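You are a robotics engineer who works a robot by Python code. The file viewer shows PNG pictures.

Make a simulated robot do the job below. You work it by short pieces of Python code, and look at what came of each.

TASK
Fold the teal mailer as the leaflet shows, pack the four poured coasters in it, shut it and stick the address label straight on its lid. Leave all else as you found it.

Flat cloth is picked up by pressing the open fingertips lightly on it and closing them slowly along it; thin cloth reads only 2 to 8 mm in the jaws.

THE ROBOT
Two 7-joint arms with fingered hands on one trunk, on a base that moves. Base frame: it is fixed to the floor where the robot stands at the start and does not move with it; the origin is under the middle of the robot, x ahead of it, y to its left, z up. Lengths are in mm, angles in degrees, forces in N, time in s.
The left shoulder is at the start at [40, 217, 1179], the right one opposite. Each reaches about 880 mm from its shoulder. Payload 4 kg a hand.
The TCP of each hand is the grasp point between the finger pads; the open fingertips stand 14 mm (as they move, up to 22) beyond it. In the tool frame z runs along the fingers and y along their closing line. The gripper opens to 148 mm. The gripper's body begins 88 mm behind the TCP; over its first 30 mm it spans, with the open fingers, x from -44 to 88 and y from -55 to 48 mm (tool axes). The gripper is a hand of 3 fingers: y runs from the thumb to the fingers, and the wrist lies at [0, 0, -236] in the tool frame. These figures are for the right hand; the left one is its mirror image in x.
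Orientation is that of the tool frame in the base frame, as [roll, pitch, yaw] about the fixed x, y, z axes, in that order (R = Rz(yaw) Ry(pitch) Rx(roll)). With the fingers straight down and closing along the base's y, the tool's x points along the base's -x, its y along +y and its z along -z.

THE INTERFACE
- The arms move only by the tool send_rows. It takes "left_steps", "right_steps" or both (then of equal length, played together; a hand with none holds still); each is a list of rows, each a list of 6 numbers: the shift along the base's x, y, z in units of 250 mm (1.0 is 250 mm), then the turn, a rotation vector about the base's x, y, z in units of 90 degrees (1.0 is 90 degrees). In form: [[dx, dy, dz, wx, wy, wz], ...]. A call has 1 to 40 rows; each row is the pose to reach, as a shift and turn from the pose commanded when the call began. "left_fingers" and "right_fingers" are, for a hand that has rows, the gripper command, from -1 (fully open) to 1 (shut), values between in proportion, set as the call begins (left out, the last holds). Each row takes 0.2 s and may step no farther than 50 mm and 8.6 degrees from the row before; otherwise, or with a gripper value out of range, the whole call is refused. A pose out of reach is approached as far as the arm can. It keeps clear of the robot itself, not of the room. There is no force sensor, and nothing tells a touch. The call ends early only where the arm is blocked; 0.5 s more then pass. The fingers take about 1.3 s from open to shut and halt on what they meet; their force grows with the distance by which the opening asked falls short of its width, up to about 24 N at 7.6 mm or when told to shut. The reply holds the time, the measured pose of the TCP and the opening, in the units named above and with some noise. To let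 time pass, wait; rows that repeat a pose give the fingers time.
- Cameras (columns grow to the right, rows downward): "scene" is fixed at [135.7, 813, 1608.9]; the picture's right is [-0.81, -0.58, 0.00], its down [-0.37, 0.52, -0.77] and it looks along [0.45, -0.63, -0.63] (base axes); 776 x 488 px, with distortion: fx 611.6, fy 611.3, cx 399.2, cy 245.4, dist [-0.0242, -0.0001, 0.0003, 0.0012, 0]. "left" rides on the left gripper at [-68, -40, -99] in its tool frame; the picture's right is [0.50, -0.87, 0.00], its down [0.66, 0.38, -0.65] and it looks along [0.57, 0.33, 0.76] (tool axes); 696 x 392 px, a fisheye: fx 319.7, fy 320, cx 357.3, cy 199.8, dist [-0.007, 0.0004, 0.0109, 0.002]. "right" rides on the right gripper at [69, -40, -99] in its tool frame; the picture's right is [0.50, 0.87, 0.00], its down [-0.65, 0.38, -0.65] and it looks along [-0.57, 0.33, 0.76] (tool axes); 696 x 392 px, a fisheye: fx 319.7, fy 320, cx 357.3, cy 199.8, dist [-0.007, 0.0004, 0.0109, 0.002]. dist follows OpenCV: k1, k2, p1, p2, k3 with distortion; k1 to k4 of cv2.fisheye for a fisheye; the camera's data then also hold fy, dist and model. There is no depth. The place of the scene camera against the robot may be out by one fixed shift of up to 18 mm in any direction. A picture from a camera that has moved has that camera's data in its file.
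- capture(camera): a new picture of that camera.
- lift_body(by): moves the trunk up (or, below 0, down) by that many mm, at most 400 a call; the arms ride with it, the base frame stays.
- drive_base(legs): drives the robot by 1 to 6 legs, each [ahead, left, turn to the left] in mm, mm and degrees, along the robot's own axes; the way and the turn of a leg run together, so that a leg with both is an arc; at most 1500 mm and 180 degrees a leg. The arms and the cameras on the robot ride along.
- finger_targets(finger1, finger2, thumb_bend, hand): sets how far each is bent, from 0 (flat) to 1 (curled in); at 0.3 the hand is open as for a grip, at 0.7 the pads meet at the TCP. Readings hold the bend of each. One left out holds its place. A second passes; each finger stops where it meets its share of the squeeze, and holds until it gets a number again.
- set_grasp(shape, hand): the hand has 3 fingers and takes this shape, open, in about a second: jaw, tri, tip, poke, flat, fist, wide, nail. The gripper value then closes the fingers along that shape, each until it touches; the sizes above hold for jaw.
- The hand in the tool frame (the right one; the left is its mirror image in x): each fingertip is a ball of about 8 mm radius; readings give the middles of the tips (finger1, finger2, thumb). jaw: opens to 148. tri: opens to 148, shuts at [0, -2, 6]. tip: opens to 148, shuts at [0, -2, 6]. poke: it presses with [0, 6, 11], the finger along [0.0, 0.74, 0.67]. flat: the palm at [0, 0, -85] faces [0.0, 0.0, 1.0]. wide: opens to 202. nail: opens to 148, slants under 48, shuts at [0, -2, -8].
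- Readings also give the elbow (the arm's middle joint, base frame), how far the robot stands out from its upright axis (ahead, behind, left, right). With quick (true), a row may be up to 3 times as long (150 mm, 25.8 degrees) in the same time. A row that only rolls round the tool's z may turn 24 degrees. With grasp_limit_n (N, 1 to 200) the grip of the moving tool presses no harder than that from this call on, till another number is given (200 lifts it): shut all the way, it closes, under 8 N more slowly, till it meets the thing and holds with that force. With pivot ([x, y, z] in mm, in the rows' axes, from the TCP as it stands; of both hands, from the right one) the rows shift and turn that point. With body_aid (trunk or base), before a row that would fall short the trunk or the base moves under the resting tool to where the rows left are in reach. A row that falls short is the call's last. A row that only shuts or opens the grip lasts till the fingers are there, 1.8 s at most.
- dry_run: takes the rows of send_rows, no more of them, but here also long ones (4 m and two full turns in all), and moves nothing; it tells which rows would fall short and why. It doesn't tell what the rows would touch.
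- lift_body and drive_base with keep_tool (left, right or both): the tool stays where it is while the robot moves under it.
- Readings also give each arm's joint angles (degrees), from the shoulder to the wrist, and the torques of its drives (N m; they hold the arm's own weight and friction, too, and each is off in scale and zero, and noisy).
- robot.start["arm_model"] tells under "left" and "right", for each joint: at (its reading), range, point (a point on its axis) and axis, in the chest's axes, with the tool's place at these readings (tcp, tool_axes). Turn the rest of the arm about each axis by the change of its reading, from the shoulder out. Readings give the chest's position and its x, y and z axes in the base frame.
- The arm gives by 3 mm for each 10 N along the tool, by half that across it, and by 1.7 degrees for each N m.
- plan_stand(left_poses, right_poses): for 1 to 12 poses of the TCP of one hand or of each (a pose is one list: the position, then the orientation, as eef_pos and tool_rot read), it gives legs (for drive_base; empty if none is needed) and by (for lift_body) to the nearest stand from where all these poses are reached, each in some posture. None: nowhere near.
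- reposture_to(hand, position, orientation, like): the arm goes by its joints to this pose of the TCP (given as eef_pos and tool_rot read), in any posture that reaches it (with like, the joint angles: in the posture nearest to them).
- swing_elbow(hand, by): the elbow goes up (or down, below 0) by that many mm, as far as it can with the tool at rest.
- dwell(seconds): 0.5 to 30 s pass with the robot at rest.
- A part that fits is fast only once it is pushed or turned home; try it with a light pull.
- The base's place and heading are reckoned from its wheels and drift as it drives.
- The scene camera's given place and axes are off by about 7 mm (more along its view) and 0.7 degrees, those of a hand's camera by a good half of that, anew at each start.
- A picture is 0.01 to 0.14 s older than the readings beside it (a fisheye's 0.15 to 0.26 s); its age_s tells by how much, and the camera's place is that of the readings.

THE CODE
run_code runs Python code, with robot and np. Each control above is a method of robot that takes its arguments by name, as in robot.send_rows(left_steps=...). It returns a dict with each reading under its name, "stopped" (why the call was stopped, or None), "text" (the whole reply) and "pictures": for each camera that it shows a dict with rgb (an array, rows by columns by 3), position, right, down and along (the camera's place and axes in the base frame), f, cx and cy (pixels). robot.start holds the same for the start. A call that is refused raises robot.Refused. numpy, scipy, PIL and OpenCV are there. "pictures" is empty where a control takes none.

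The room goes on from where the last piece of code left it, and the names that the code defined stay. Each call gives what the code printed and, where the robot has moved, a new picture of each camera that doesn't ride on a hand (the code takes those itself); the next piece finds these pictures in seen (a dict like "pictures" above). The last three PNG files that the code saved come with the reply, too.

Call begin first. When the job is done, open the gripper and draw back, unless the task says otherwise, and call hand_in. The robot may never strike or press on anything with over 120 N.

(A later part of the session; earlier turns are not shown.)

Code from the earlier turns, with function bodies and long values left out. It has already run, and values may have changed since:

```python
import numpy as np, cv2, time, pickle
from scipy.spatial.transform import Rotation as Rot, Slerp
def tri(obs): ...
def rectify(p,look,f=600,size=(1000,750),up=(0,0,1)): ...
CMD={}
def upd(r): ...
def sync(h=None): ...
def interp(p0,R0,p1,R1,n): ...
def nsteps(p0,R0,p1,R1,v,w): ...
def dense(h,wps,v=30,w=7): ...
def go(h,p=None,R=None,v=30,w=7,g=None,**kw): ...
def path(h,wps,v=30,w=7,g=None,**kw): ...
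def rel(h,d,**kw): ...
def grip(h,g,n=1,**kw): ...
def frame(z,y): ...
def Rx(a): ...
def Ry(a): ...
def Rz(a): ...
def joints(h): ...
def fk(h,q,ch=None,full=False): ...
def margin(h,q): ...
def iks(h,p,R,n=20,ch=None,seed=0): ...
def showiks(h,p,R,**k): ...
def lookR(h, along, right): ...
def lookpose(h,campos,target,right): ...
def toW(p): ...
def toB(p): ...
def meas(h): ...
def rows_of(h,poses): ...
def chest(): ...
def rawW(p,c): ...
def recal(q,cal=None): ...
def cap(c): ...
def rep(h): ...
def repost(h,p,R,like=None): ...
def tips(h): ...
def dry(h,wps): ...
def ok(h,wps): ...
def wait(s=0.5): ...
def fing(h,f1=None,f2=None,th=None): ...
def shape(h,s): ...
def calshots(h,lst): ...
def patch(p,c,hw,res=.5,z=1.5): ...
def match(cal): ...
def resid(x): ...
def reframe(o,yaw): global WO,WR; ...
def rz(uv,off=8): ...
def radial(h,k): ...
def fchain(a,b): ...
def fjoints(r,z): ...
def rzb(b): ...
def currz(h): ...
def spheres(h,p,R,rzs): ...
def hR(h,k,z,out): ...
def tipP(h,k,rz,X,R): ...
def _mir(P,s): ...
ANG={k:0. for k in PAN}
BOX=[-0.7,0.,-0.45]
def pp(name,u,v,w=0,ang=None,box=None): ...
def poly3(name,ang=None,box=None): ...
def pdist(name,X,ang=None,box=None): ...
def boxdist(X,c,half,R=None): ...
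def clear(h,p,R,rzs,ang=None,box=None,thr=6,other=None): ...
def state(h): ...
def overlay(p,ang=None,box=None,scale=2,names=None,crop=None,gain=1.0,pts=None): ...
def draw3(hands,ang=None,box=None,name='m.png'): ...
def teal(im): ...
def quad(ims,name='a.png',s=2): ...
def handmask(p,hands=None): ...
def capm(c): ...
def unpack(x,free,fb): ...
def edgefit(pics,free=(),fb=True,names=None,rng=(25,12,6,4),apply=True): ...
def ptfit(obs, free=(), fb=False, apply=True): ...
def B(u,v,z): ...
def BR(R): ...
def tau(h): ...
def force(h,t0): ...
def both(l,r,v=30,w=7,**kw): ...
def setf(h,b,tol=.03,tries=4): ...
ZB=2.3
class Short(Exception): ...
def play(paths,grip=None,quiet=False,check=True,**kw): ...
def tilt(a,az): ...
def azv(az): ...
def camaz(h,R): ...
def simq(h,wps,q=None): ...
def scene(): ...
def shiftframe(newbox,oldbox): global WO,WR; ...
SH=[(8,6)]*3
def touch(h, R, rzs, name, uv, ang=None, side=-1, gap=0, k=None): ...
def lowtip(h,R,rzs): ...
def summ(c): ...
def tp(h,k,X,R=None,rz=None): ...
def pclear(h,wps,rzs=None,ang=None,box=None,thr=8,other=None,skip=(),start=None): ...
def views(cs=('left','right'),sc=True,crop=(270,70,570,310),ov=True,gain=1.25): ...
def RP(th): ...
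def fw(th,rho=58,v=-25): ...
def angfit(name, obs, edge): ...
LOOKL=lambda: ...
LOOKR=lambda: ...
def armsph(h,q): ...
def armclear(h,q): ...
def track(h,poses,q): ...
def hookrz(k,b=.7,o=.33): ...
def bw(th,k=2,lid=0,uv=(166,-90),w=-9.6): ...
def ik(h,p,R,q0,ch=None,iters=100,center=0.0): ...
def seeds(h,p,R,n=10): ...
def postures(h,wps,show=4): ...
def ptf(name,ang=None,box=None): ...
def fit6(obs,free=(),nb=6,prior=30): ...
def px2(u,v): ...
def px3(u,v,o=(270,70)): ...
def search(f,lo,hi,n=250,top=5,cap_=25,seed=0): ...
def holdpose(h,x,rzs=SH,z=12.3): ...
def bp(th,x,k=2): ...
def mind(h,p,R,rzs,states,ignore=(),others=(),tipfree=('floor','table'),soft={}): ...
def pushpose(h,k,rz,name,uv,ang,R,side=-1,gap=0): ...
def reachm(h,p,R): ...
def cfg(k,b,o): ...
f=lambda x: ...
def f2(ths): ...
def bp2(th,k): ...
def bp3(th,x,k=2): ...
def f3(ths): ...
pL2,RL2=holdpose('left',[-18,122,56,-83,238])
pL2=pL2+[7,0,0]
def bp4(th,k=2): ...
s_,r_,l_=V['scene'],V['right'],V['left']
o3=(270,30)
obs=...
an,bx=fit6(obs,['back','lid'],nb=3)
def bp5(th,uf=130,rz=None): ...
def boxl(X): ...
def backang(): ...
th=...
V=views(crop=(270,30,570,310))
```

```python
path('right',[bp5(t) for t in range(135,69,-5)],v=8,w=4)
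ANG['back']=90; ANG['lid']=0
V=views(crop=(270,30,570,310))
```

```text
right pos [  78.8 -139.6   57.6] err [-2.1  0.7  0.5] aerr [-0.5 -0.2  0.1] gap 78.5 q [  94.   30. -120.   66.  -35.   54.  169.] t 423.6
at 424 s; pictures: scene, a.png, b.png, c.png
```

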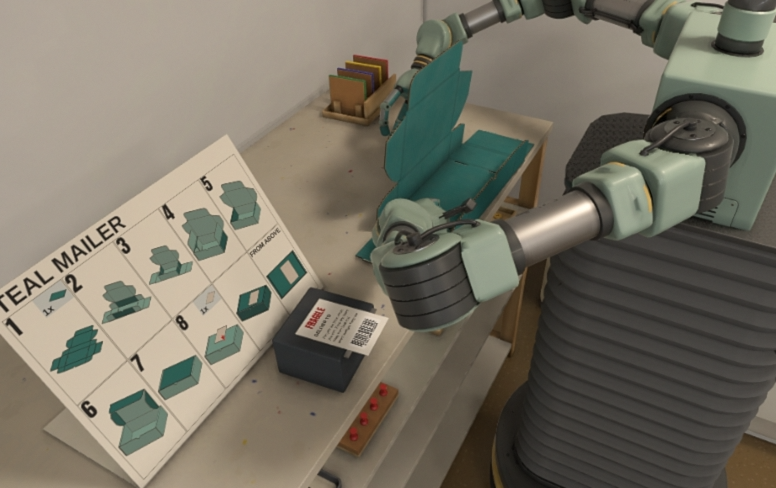

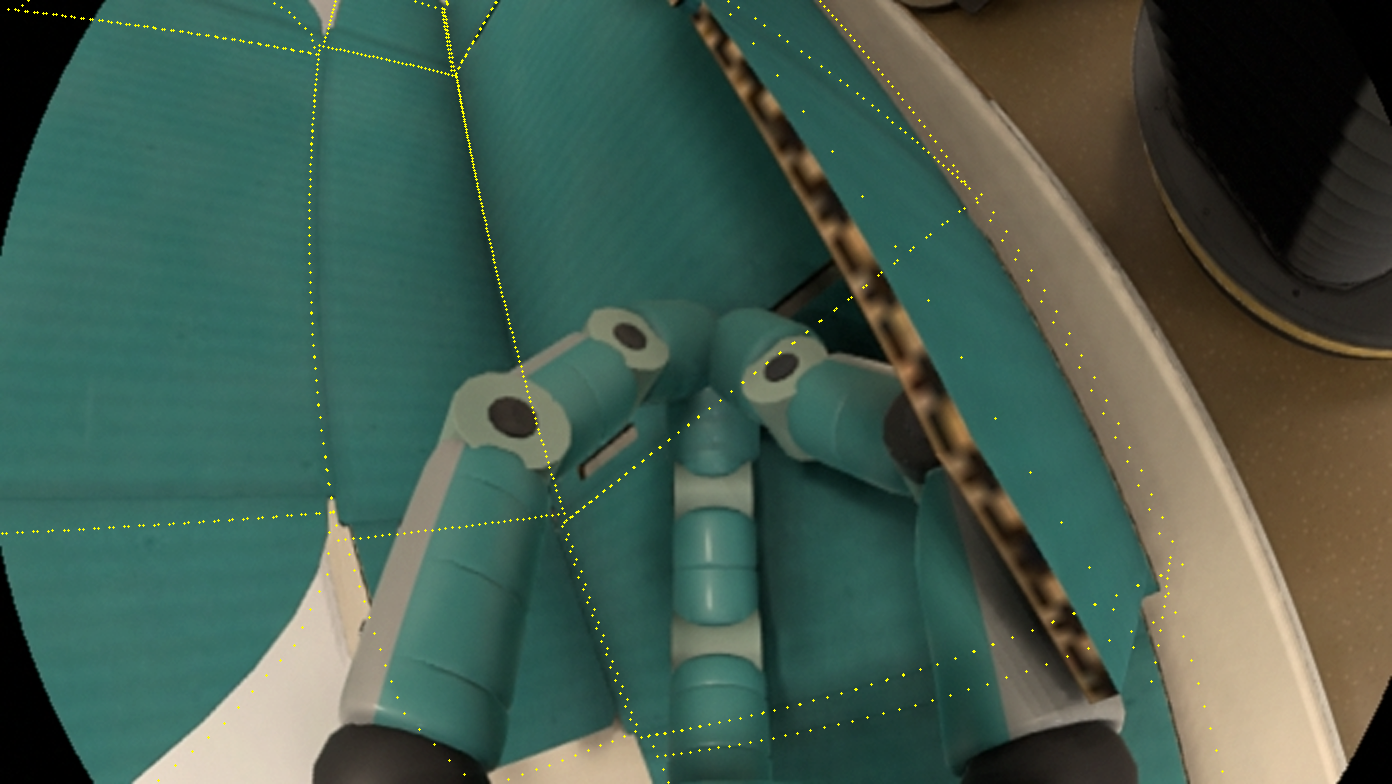

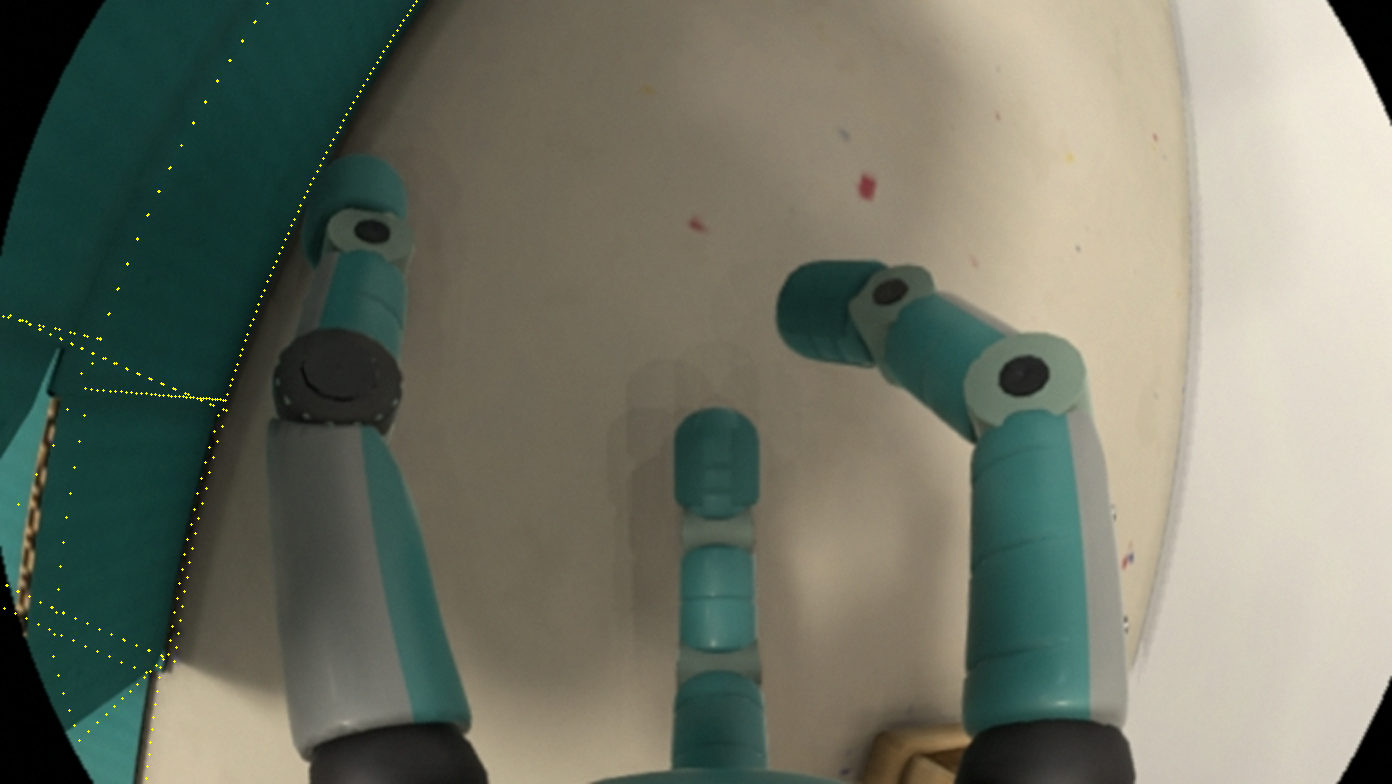

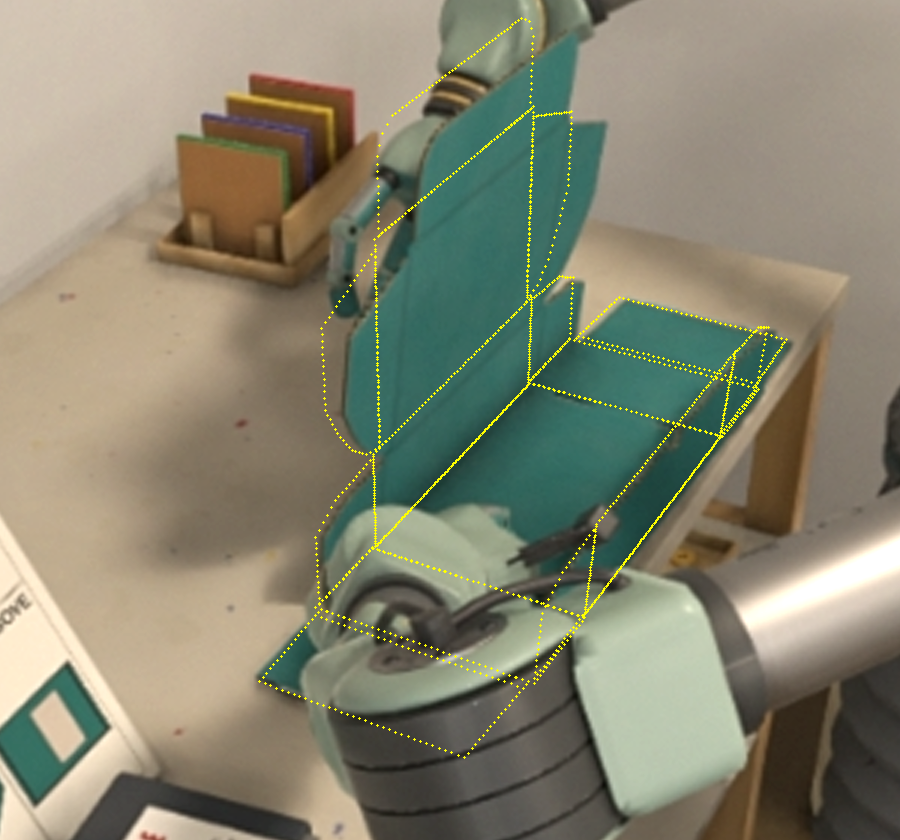

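```python
ANG['back']=94; ANG['lid']=1
p,R=CMD['right']
wr=[(p+[-3,-70,40],R),(p+[-10,-160,90],R),(p+[-80,-200,170],R)]
print(pclear('right',wr,thr=15),dry('right',wr))
path('right',wr,v=20)
wl=[(pL2+[0,0,15],RL2),(pL2+[0,30,110],RL2)]
print(pclear('left',wl,thr=10))
path('left',wl,v=15)
for h,s in (('left',1),('right',-1)):
    for rt in ([0,-1,0],[.5*s,-1,0],[s,-.3,0]):
        w=lookpose(h,B(-50,270*s,300),B(0,40*s,40),rt); print(h,rt,dry(h,[w])[:100],simq(h,[w]),pclear(h,[w],cfg(0,.3,.3),thr=25))
```

```text
{} every row is in reach
right pos [   0.1 -340.7  227.4] err [-0.8 -0.4  0.3] aerr [-0.5 -0.2 -0. ] gap 78.5 q [ 119.   55. -126.   74.  -48.   84.  160.] t 427.5
{'floor': (1.4, 'f1_tip'), 'feL': (5.1, 'f2_0'), 'sideL': (-0.6, 'f1_2'), 'table': (2.7, 'f1_2')}
left pos [-116.    94.6  129.3] err [-0.1 -1.6 -0.1] aerr [ 0.1  0.1 -0.2] gap 0.1 q [  99.   65. -112.  121.  141.  -36.   16.] t 429.9
left [0, -1, 0] left hand would fall short: row 1 (row 1: joint 3, 4, 5 at its end (1 is at the shoulder); short by  end [ 126.   70. -146.  143.  163.   29.   83.   51.] min [144. -32.  21.] max [143. 163.  29.  83.  51.] {'dustL': (16.4, 'f0_tip')}
left [0.5, -1, 0] left hand would fall short: row 1 (row 1: joint 3, 4, 5 at its end (1 is at the shoulder); short by  end [ 122.   57. -146.  143.  163.   50.  107.  108.] min [131. -30.  22.] max [143. 163.  50. 107. 108.] {'dustL': (13.8, 'f0_tip')}
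left [1, -0.3, 0] every row is in reach end [ 115.   45.  -97.  129.  129. -102.  -39.    0.] min [ 129. -102.  -39.] max [129. 148. -46.  10.   0.] {'feL': (22.3, 'f2_tip'), 'dustL': (-0.9, 'f1_tip'), 'lid': (21.1, 'f1_tip')}
right [0, -1, 0] right hand would fall short: row 1 (row 1: joint 5, 6, 7 at its end (1 is at the shoulder); short by end [-24. 133.  -8. 143. 113.  35. 137.  38.] min [-39. -61.  96.] max [143. 137.  74. 171.  52.] {}
right [-0.5, -1, 0] right hand would fall short: row 1 (row 1: joint 5, 7 at its end (1 is at the shoulder); short by 14 end [ 137.   77. -146.  127.  128.  -23.  171.  130.] min [-38. -39.  85.] max [133. 146.  73. 171. 130.] {}
right [-1, -0.3, 0] every row is in reach end [ 137.   44. -124.  133. -104.   79.   83.    0.] min [-104.   79.   83.] max [133. -51.  97. 149.   0.] {'dustR': (-0.1, 'f1_tip')}
at 430 s; pictures: scene
```

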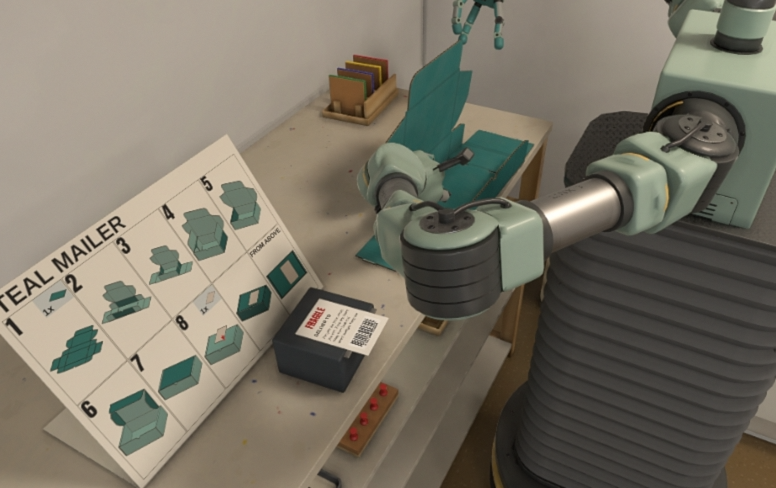

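```python
def LOOK(h,u=-45,v=340,z=290):
    s=1 if h=='left' else -1
    return lookpose(h,B(u,v*s,z),B(-10,90*s,20),[s,-.25,0])
for h in ('left','right'): print(pclear(h,[LOOK(h)],cfg(0,.3,.3),thr=25),dry(h,[LOOK(h)]))
```

```text
{'feL': (22.3, 'f2_tip'), 'dustL': (1.8, 'f1_tip')} every row is in reach
{'dustR': (19.1, 'f1_tip')} every row is in reach
at 430 s; pictures: scene
```

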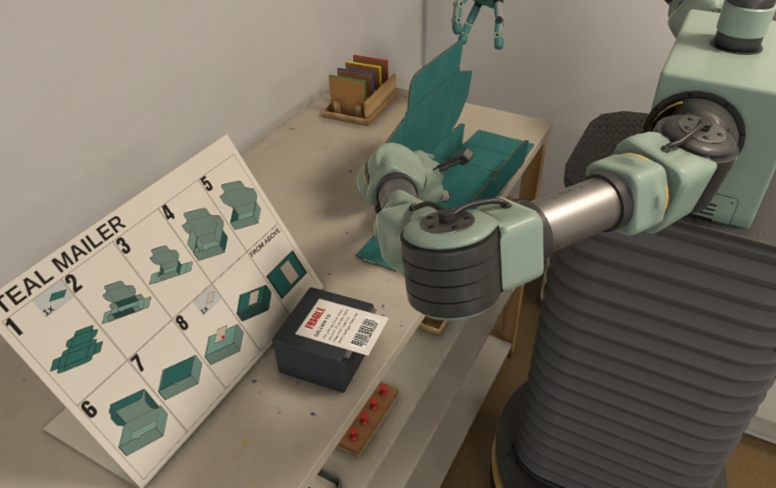

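```python
both([LOOK('left')],[LOOK('right')],v=25)
shape('left','jaw'); shape('right','jaw'); wait(1.5)
V=views(crop=(270,30,570,310))
```

```text
left pos [-124.8  197.8  195. ] err [ 0.8 -1.6  0.8] aerr [-0.   0.2  0.1] gap 0.1 q [ 114.   56.  -96.  126.  134. -106.  -51.] t 435.3
right pos [-141.4 -315.8  193.8] err [ 1.  -0.1 -0.5] aerr [ 0.2 -0.1 -0.1] gap 78.5 q [ 136.   58. -124.  130. -104.   88.   66.] t 435.3
at 439 s; pictures: scene, a.png, b.png, c.png
```

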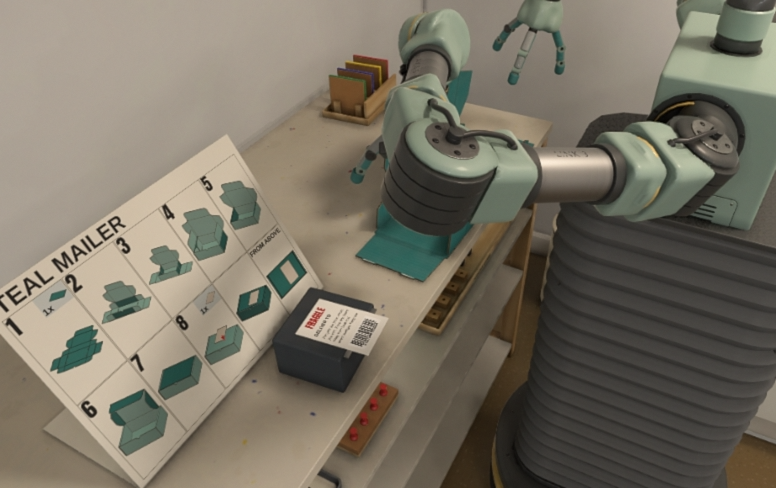

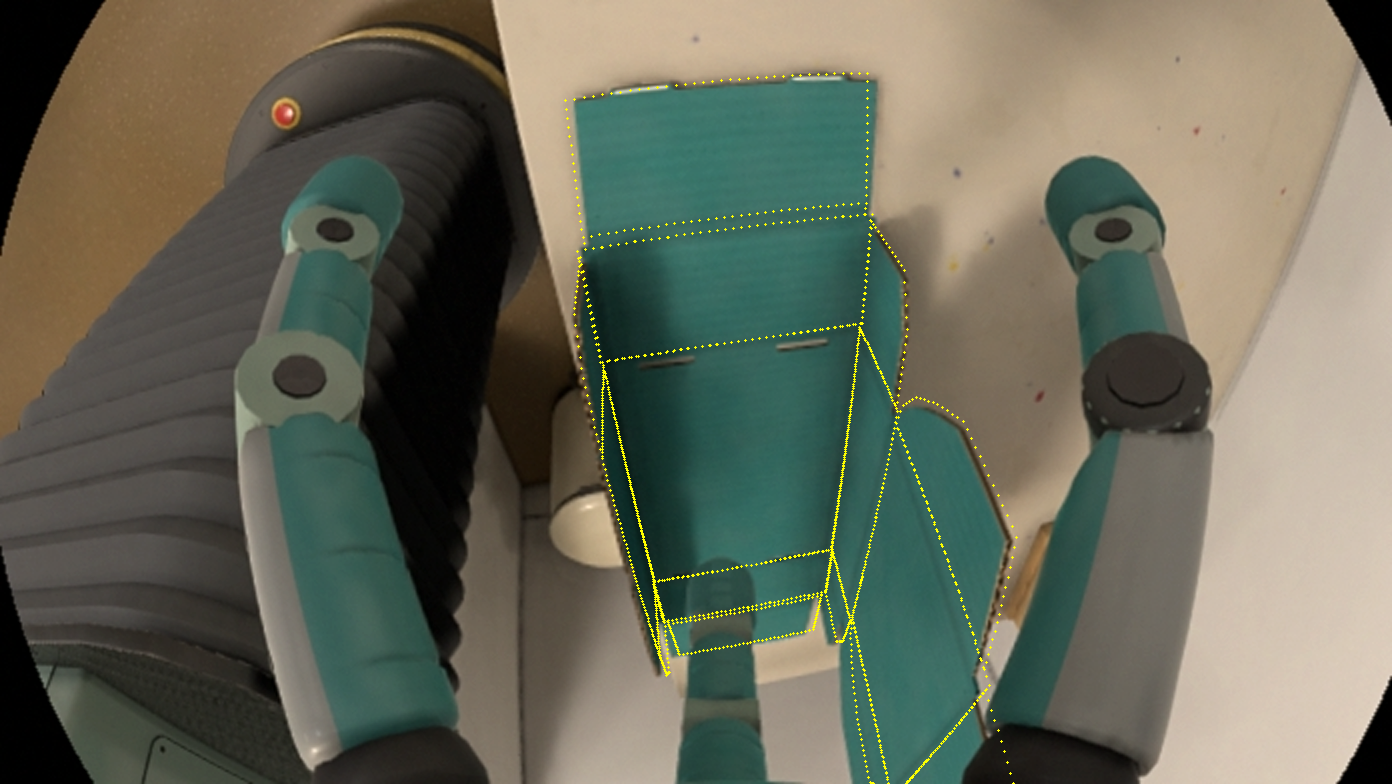

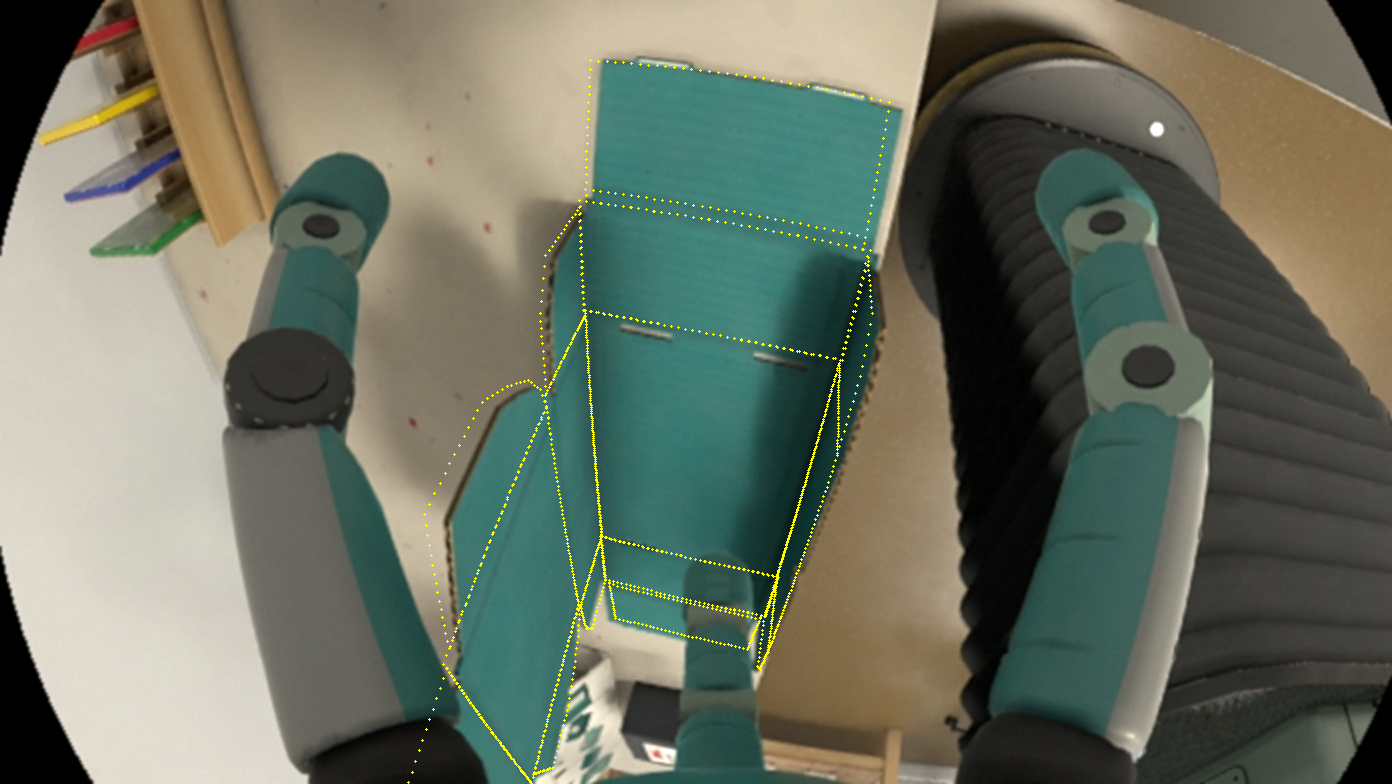

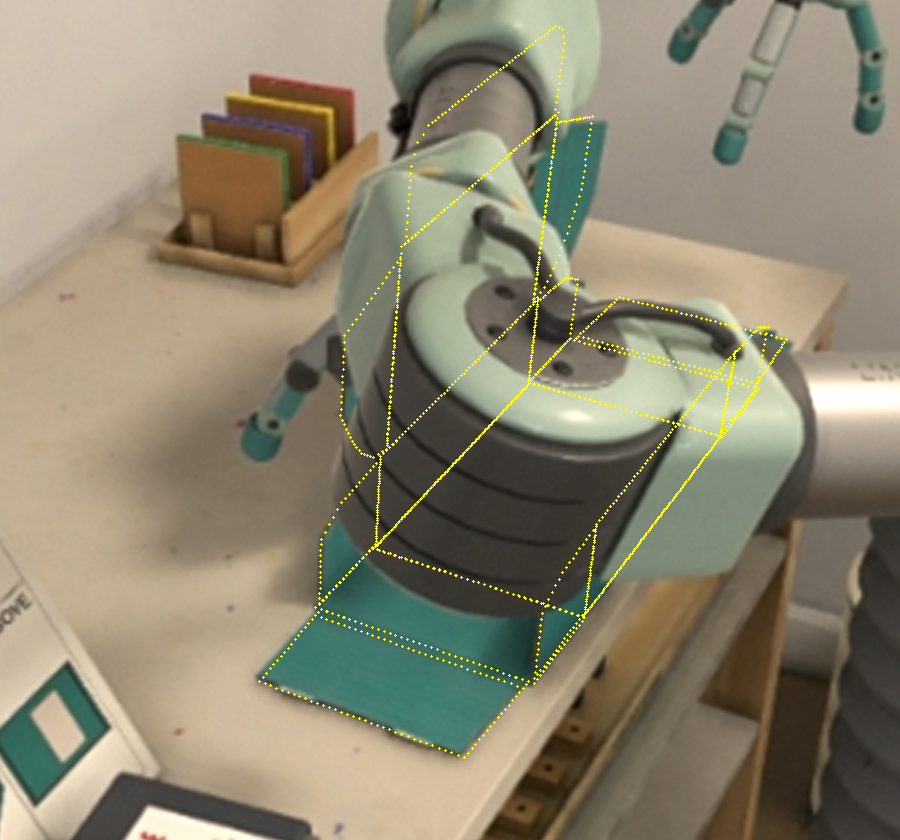

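```python
r_,l_=V['right'],V['left']
obs=[(l_,px2(575,101),'inL',(-70.5,268)),(l_,px2(877,81),'inL',(70.5,268)),(l_,px2(667,363),'floor',(-40,111.5)),(l_,px2(803,345),'floor',(40,111.5)),(l_,px2(906,275),'beL',(131,187.5)),(l_,px2(897,411),'back',(150,108)),(l_,px2(1010,543),'dustL',(270,170)),(l_,px2(578,300),'feL',(-130,187.5)),
(r_,px2(603,61),'inR',(70.5,-268)),(r_,px2(903,109),'inR',(-70.5,-268)),(r_,px2(646,331),'floor',(40,-111.5)),(r_,px2(781,361),'floor',(-40,-111.5)),(r_,px2(552,262),'beR',(131,-187.5)),(r_,px2(551,392),'back',(150,-108)),(r_,px2(449,522),'dustR',(270,-170)),(r_,px2(884,330),'feR',(-130,-187.5))]
an,bx=fit6(obs,['back','lid','front'],nb=3); ANG.update(an); BOX[:]=bx
overlay(l_,scale=4,crop=(260,20,540,360),gain=1.3).save('a.png'); overlay(r_,scale=4,crop=(200,20,480,360),gain=1.3).save('b.png')
```

```text
box [-102.5  -59.1   -3.2] {'back': 94.0, 'lid': 3.5, 'front': 86.0} res [-0.1 -3.4 -0.6 -3.3  0.7 -2.7  0.2 -2.6  1.5 -1.8  0.3  5.3 -0.5 -2.3 -0.3  4.5  0.3 -0.9 -0.1  0.2  1.1 -0.8  0.2 -1.5  1.5 -3.8  0.2  6.5 -0.1 -1.2 -0.3
 -5. ]
at 439 s; pictures: a.png, b.png
```

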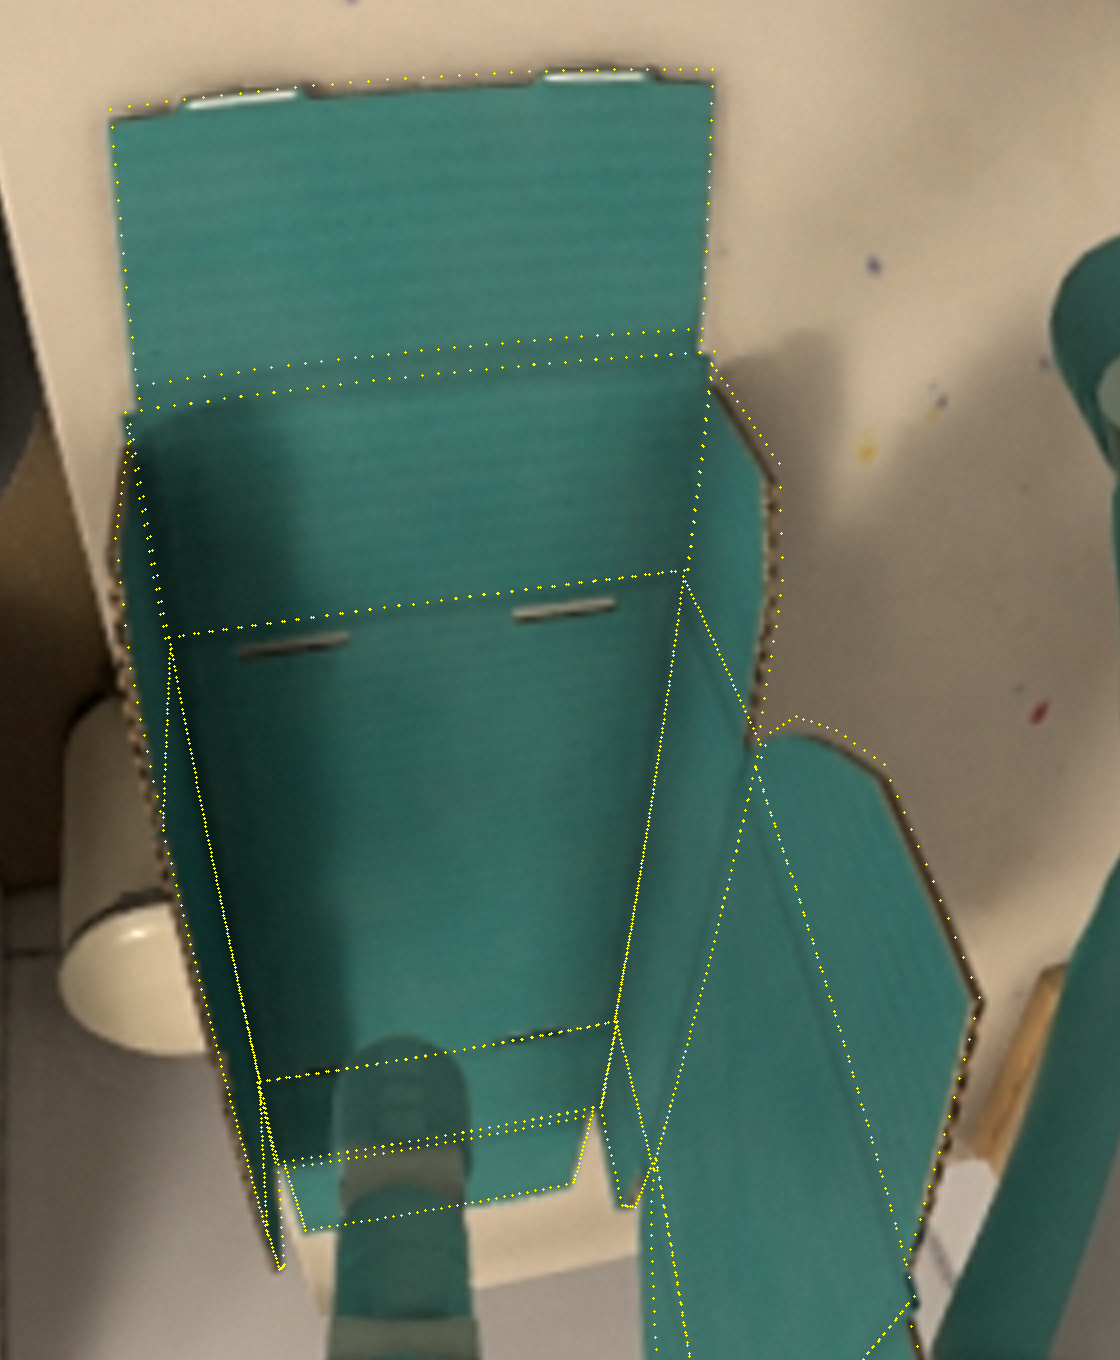

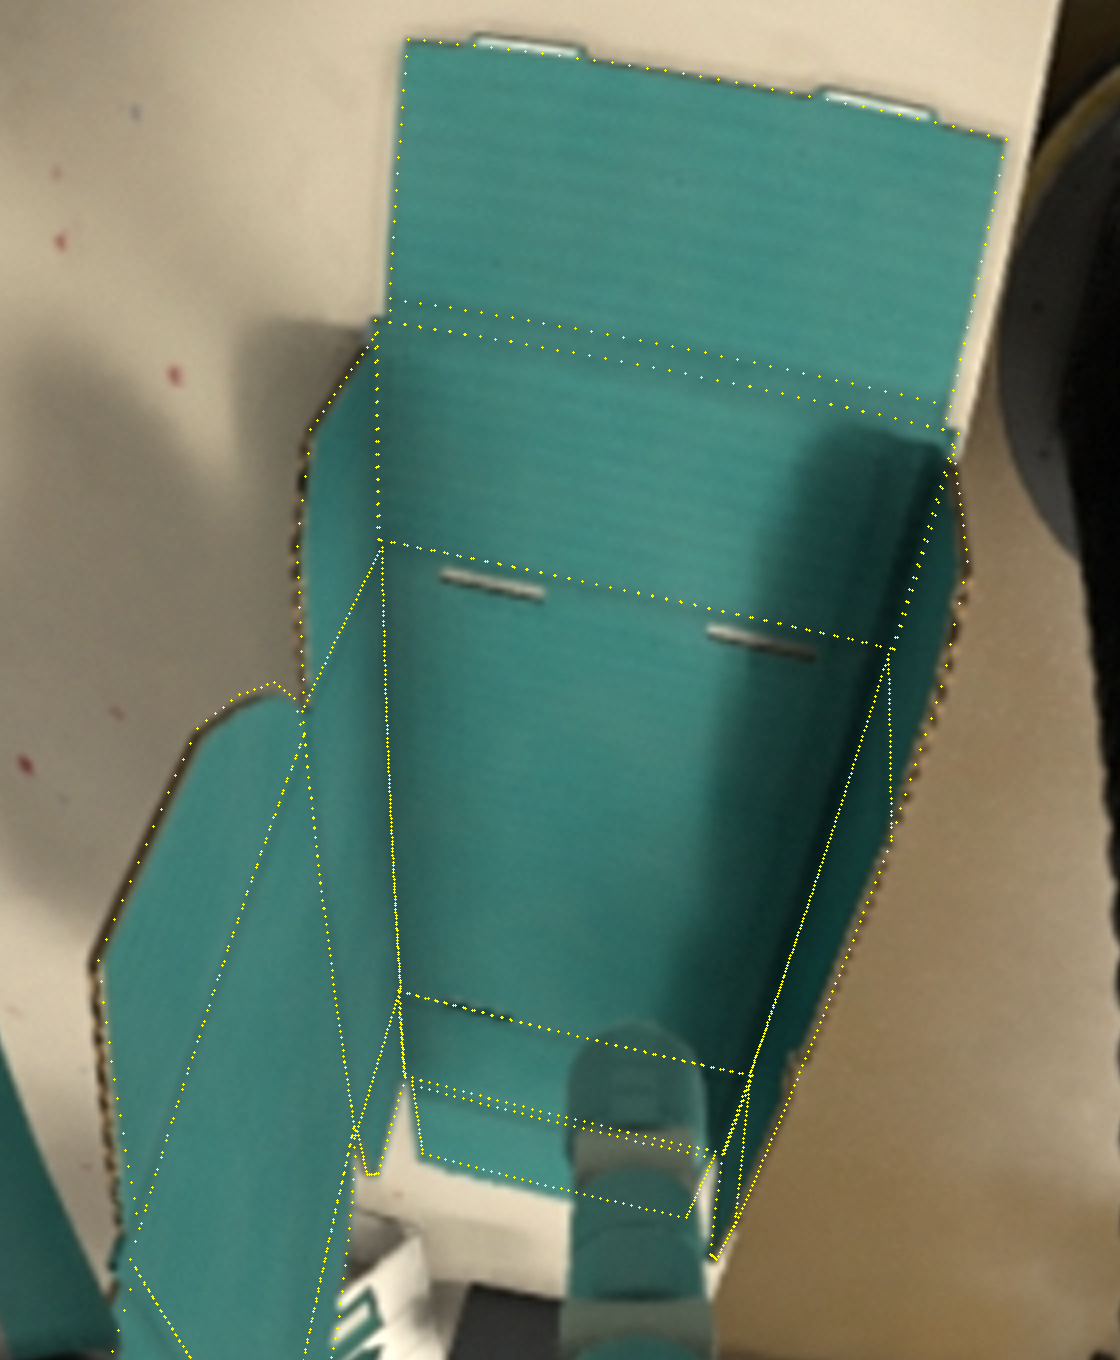

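```python
STT=[{'back':94,'lid':3}]
f=lambda x: mind('left',*holdpose('left',x),SH,STT)
o=search(f,[-15,45,25,-100,60],[10,75,42,-50,170],n=100,top=2)
HL=o[0][1]; pL,RL=holdpose('left',HL)
def rp(th,x):
    R=BR(hR('right',1,tilt(x[0],x[1]),-azv(x[2]))); return touch('right',R,SH,'back',(172,-55),{'back':th},side=1)
f=lambda x: min(mind('right',*rp(t,x),SH,[{'back':t,'lid':0}],tipfree=('back','lid'),others=[('left',pL,RL,SH)]) for t in (94,45))
o=search(f,[30,20,-150],[60,70,-30],n=40,top=2); XR=o[0][1]
W=[rp(t,XR) for t in (110,94,70,45)]
print(dry('right',W),simq('right',W)); print(dry('left',[(pL+[0,0,90],RL),(pL,RL)]),simq('left',[(pL+[0,0,90],RL),(pL,RL)]))
print(pclear('left',[(pL+[0,0,90],RL),(pL,RL)],SH,thr=12),pclear('right',W[:1],SH,thr=12))
```

```text
(30.2, 'front:palm') [ -3.  47.  28. -72.  88.]
(28.3, 'dustL:wrist') [-13.  53.  25. -79.  67.]
(22.5, 'lid:f2_0') [ 60.  20. -30.]
(21.6, 'dustR:f2_1') [  60.   20. -136.]
right hand would fall short: row 1, 2, 3, 4 (row 1: joint 4 at its end (1 is at the shoulder); short by 141.0 mm and 36.0 degrees; another posture of the arm reaches the last pose; with body_aid the robot looks for a place from which the rows are in reach) end [ 101.   32. -117.  118. -163.   64.   83.   45.] min [-163.   64.   77.] max [ 143. -115.   81.  120.   74.]
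every row is in reach end [ 76.  36. -89. 117.  93. -71. -56.   0.] min [  93. -100.  -56.] max [126. 129. -71. -51.   0.]
{'floor': (1.0, 'f0_tip'), 'table': (4.3, 'f0_tip')} {}
at 439 s; pictures: scene
```

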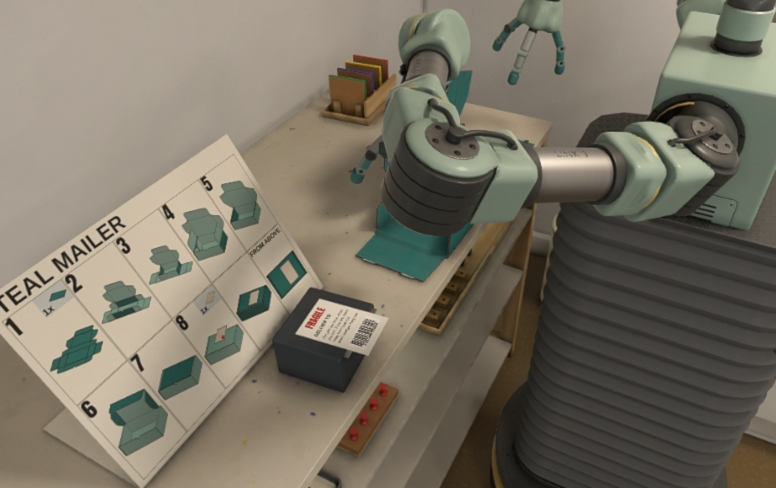

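```python
lib13=r'''
def jmargin(h,poses,q=None,start=None):
    q=joints(h) if q is None else q; prev=CMD[h] if start is None else start; m=99; ac=99
    for p,R in poses:
        for w in interp(prev[0],prev[1],np.array(p),R,nsteps(prev[0],prev[1],np.array(p),R,90,25)):
            q,e=ik(h,*w,q,None,15)
            if e>3: return (round(-10-e/10,1),'ik'),q
            m=min(m,margin(h,q)); ac=min(ac,armclear(h,q)[0]-20)
        prev=(np.array(p),R)
    return min((round(m*2.0,1),'joint'),(round(ac,1),'arm')),q
def plan(h,mk,lo,hi,n=120,top=2,it=50,seed=0,capv=30,x0=None):
    # mk(x) -> list of (p,R,rzs,ang,kw)
    rs=np.random.RandomState(seed); lo=np.array(lo,float); hi=np.array(hi,float)
    def f(x,bound=-1e9):
        S=mk(x); best=(capv,'cap')
        for p,R,rzs,ang,kw in S:
            d=reachm(h,p,R); best=min(best,(round((632-d)/1.2,1),'far'),(round((d-240)/2,1),'near'))
        if best[0]<=bound: return best
        for p,R,rzs,ang,kw in S:
            if ang is not None: best=min(best,mind(h,p,R,rzs,[ang],**kw))
            if best[0]<=bound: return best
        return min(best,jmargin(h,[(s[0],s[1]) for s in S])[0])
    C=[] if x0 is None else [(f(np.array(x0,float)),np.array(x0,float))]
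    for i in range(n):
        x=lo+(hi-lo)*rs.rand(len(lo)); b=sorted([c[0][0] for c in C])[-top] if len(C)>=top else -1e9
        s=f(x,b)
        if s[0]>b: C.append((s,x))
    C.sort(key=lambda c:-c[0][0]); out=[]
    for s,x in C[:top]:
        for j in range(it):
            if s[0]>=capv: break
            y=np.clip(x+(hi-lo)*rs.randn(len(lo))*(.08 if j<it/2 else .03)*(rs.rand(len(lo))<.7),lo,hi); t=f(y,s[0])
            if t[0]>s[0]: s,x=t,y
        out.append((s,x))
    out.sort(key=lambda c:-c[0][0])
    for s,x in out: print((float(s[0]),s[1]),x.round(0).tolist())
    return out[0][1]
'''
open('lib13.py','w').write(lib13); exec(lib13)
def rp(th,x):
    R=BR(hR('right',1,tilt(x[0],x[1]),-azv(x[2]))); return touch('right',R,SH,'back',(172,-60),{'back':th},side=1)
t=time.time()
XR=plan('right',lambda x:[(*rp(t,x),SH,{'back':min(t,94),'lid':0},dict(tipfree=('back','lid'),others=[('left',pL,RL,SH)])) for t in (108,94,45)],[25,20,-170],[65,80,30],n=80); print(time.time()-t)
W=[rp(t,XR) for t in (108,94,70,45)]; print(dry('right',W),pclear('right',W[:1],SH,thr=12))
```

```text
(6.7, 'dustR:f2_1') [43.0, 39.0, -130.0]
(-10.3, 'ik') [57.0, 33.0, -101.0]
7.752383470535278
every row is in reach {}
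at 439 s; pictures: scene
```

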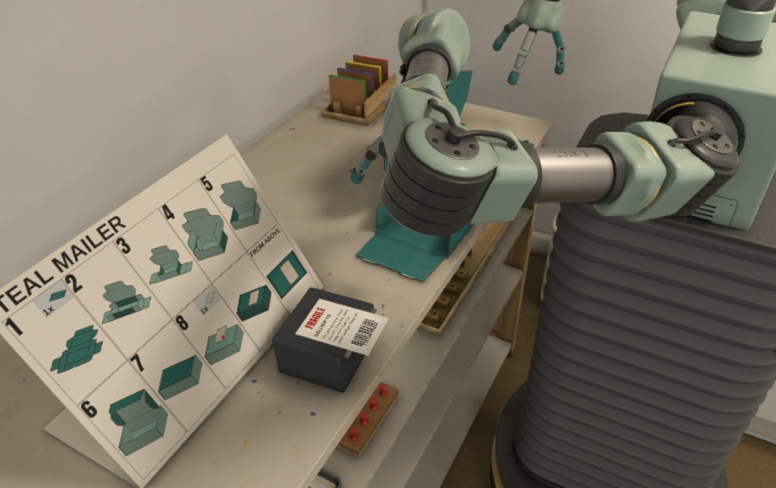

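```python
def shut(h):
    grip(h,1,n=6,quiet=True)
    for i in range(3):
        if max(r for r,z in currz(h))<11: break
        wait(.7)
def hold(h,p,R,up=80,press=11):
    go(h,p+[0,0,up],R,quiet=True); go(h,p+[0,0,6],R,v=20,quiet=True); t0=tau(h); go(h,p+[0,0,-press],R,v=4); print('hold force',force(h,t0))
both([CMD['left']],[CMD['right']],grip={'left':1,'right':1},quiet=True); shut('left'); shut('right')
hold('left',pL,RL,90,8)
path('right',[rp(108,XR)],v=20)
path('right',[rp(t,XR) for t in range(100,54,-5)],v=8)
s1=scene(); overlay(s1,{'back':55},scale=3,crop=(270,30,570,310)).save('a.png')
path('right',[rp(t,XR) for t in range(60,110,6)],v=10)
V=views(cs=(),crop=(270,30,570,310)); overlay(capm('left')).save('b.png')
```

```text
left pos [-98.4 -13.8  19.4] err [-0.8 -0.5  6.8] aerr [ 0.  -0.4 -0. ] gap 0.0 q [ 76.  36. -88. 118.  92. -72. -55.] t 452.5
hold force [-3.   3.8 18.2]
right pos [ -74.6 -129.2   91. ] err [ 0.2 -0.8  1.4] aerr [ 0.3 -0.3  0.1] gap 0.0 q [  92.   45. -105.  136. -160.   70.  157.] t 456.1
right pos [  11.1 -122.2   91.7] err [ 0.3 -1.2 -0.2] aerr [ 0.3 -0.3  0.1] gap 0.0 q [  90.   41.  -99.  118. -146.   62.  143.] t 460.8
right pos [ -75.2 -129.    90. ] err [-0.5 -0.6  0.4] aerr [ 0.3 -0.3 -0. ] gap 0.0 q [  89.   45. -101.  137. -159.   72.  153.] t 464.5
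at 465 s; pictures: scene, a.png, c.png, b.png
```

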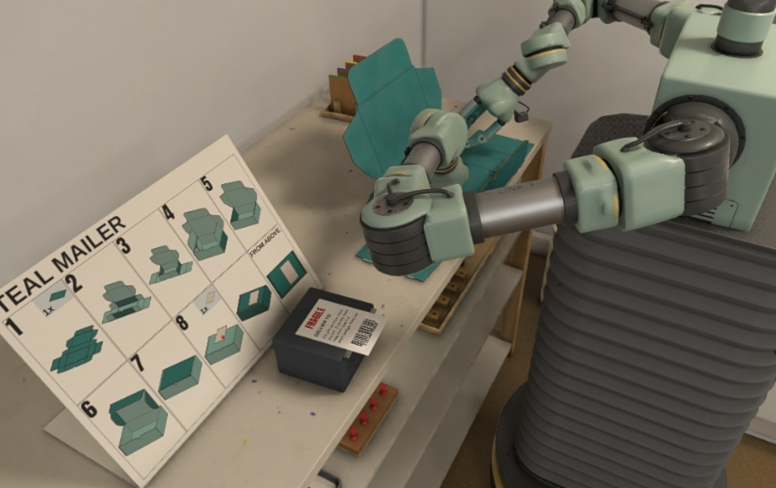

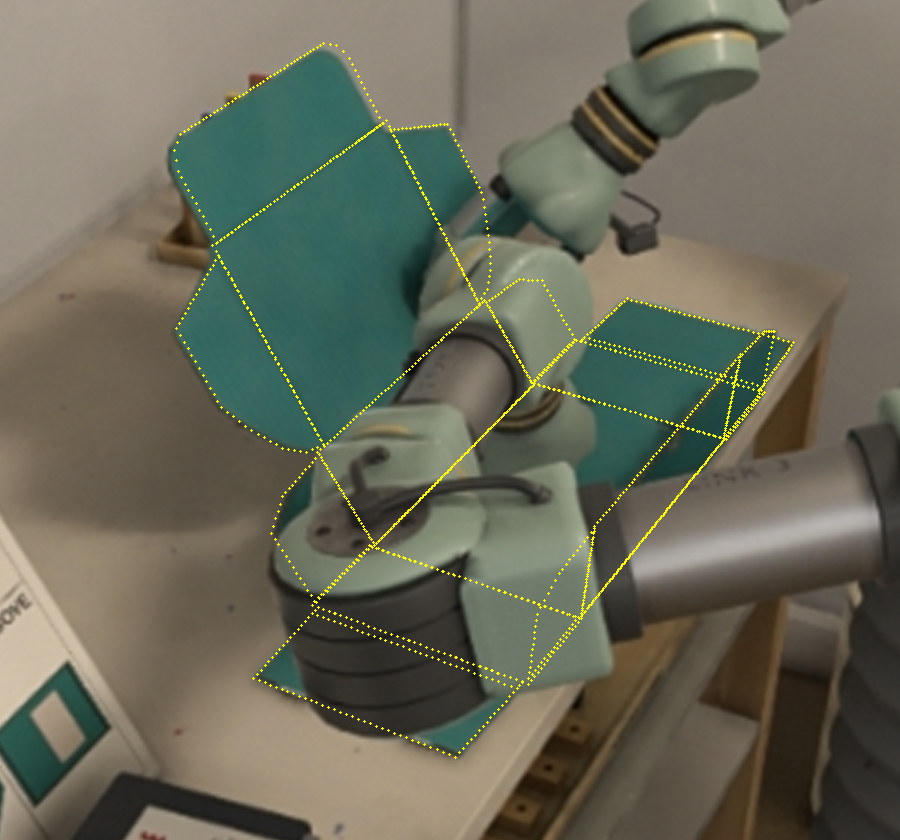

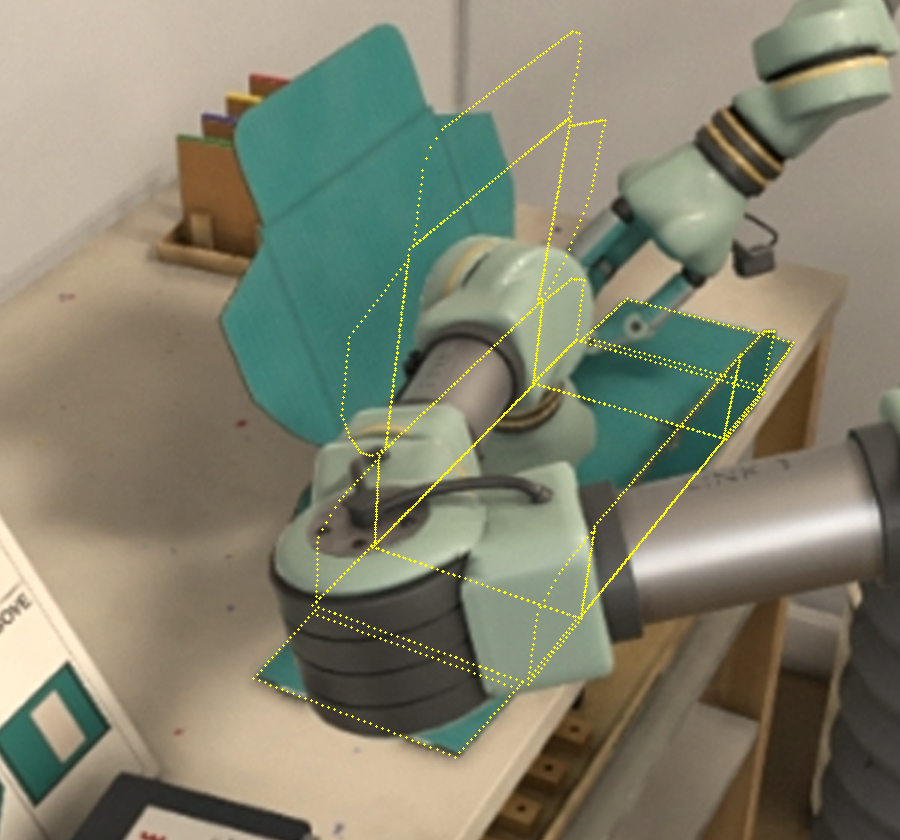

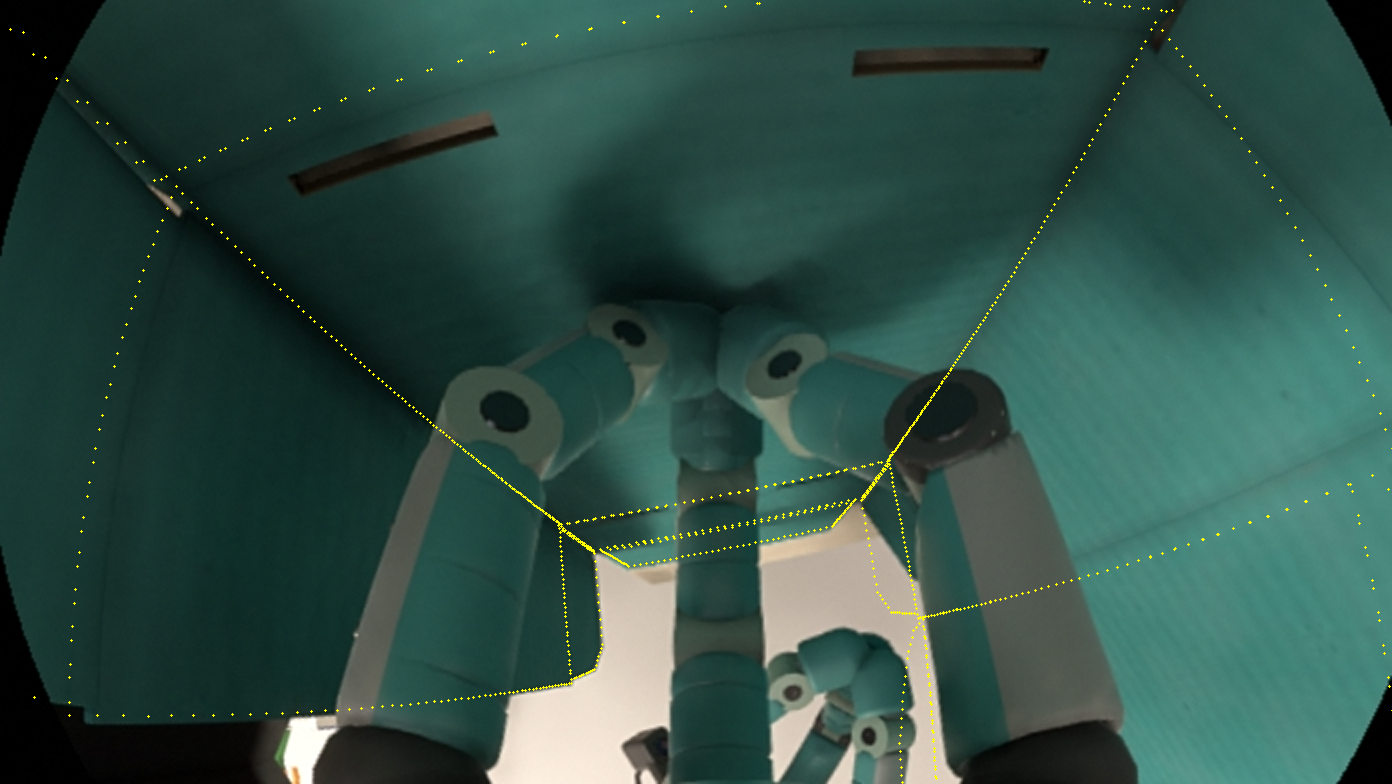

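```python
s_=V['scene']; o3=(270,30); l_=capm('left')
obs=[(s_,px3(222,320,o3),'dustL',(270,170)),(s_,px3(490,113,o3),'dustR',(270,-170)),(s_,px3(260,225,o3),'lid',(298,107)),(s_,px3(432,106,o3),'lid',(298,-107)),(s_,px3(328,443,o3),'back',(150,108))]
an,bx=fit6(obs,['back','lid'],nb=0,prior=100); ANG.update(an)
overlay(l_).save('a.png'); overlay(s_,scale=3,crop=(270,30,570,310)).save('c.png')
```

```text
box [-102.5  -59.1   -3.2] {'back': 60.0, 'lid': 12.9} res [-1.3 -0.4 -1.  -0.3  0.8  2.4  0.7  0.1  0.6  0.5]
at 465 s; pictures: a.png, c.png
```

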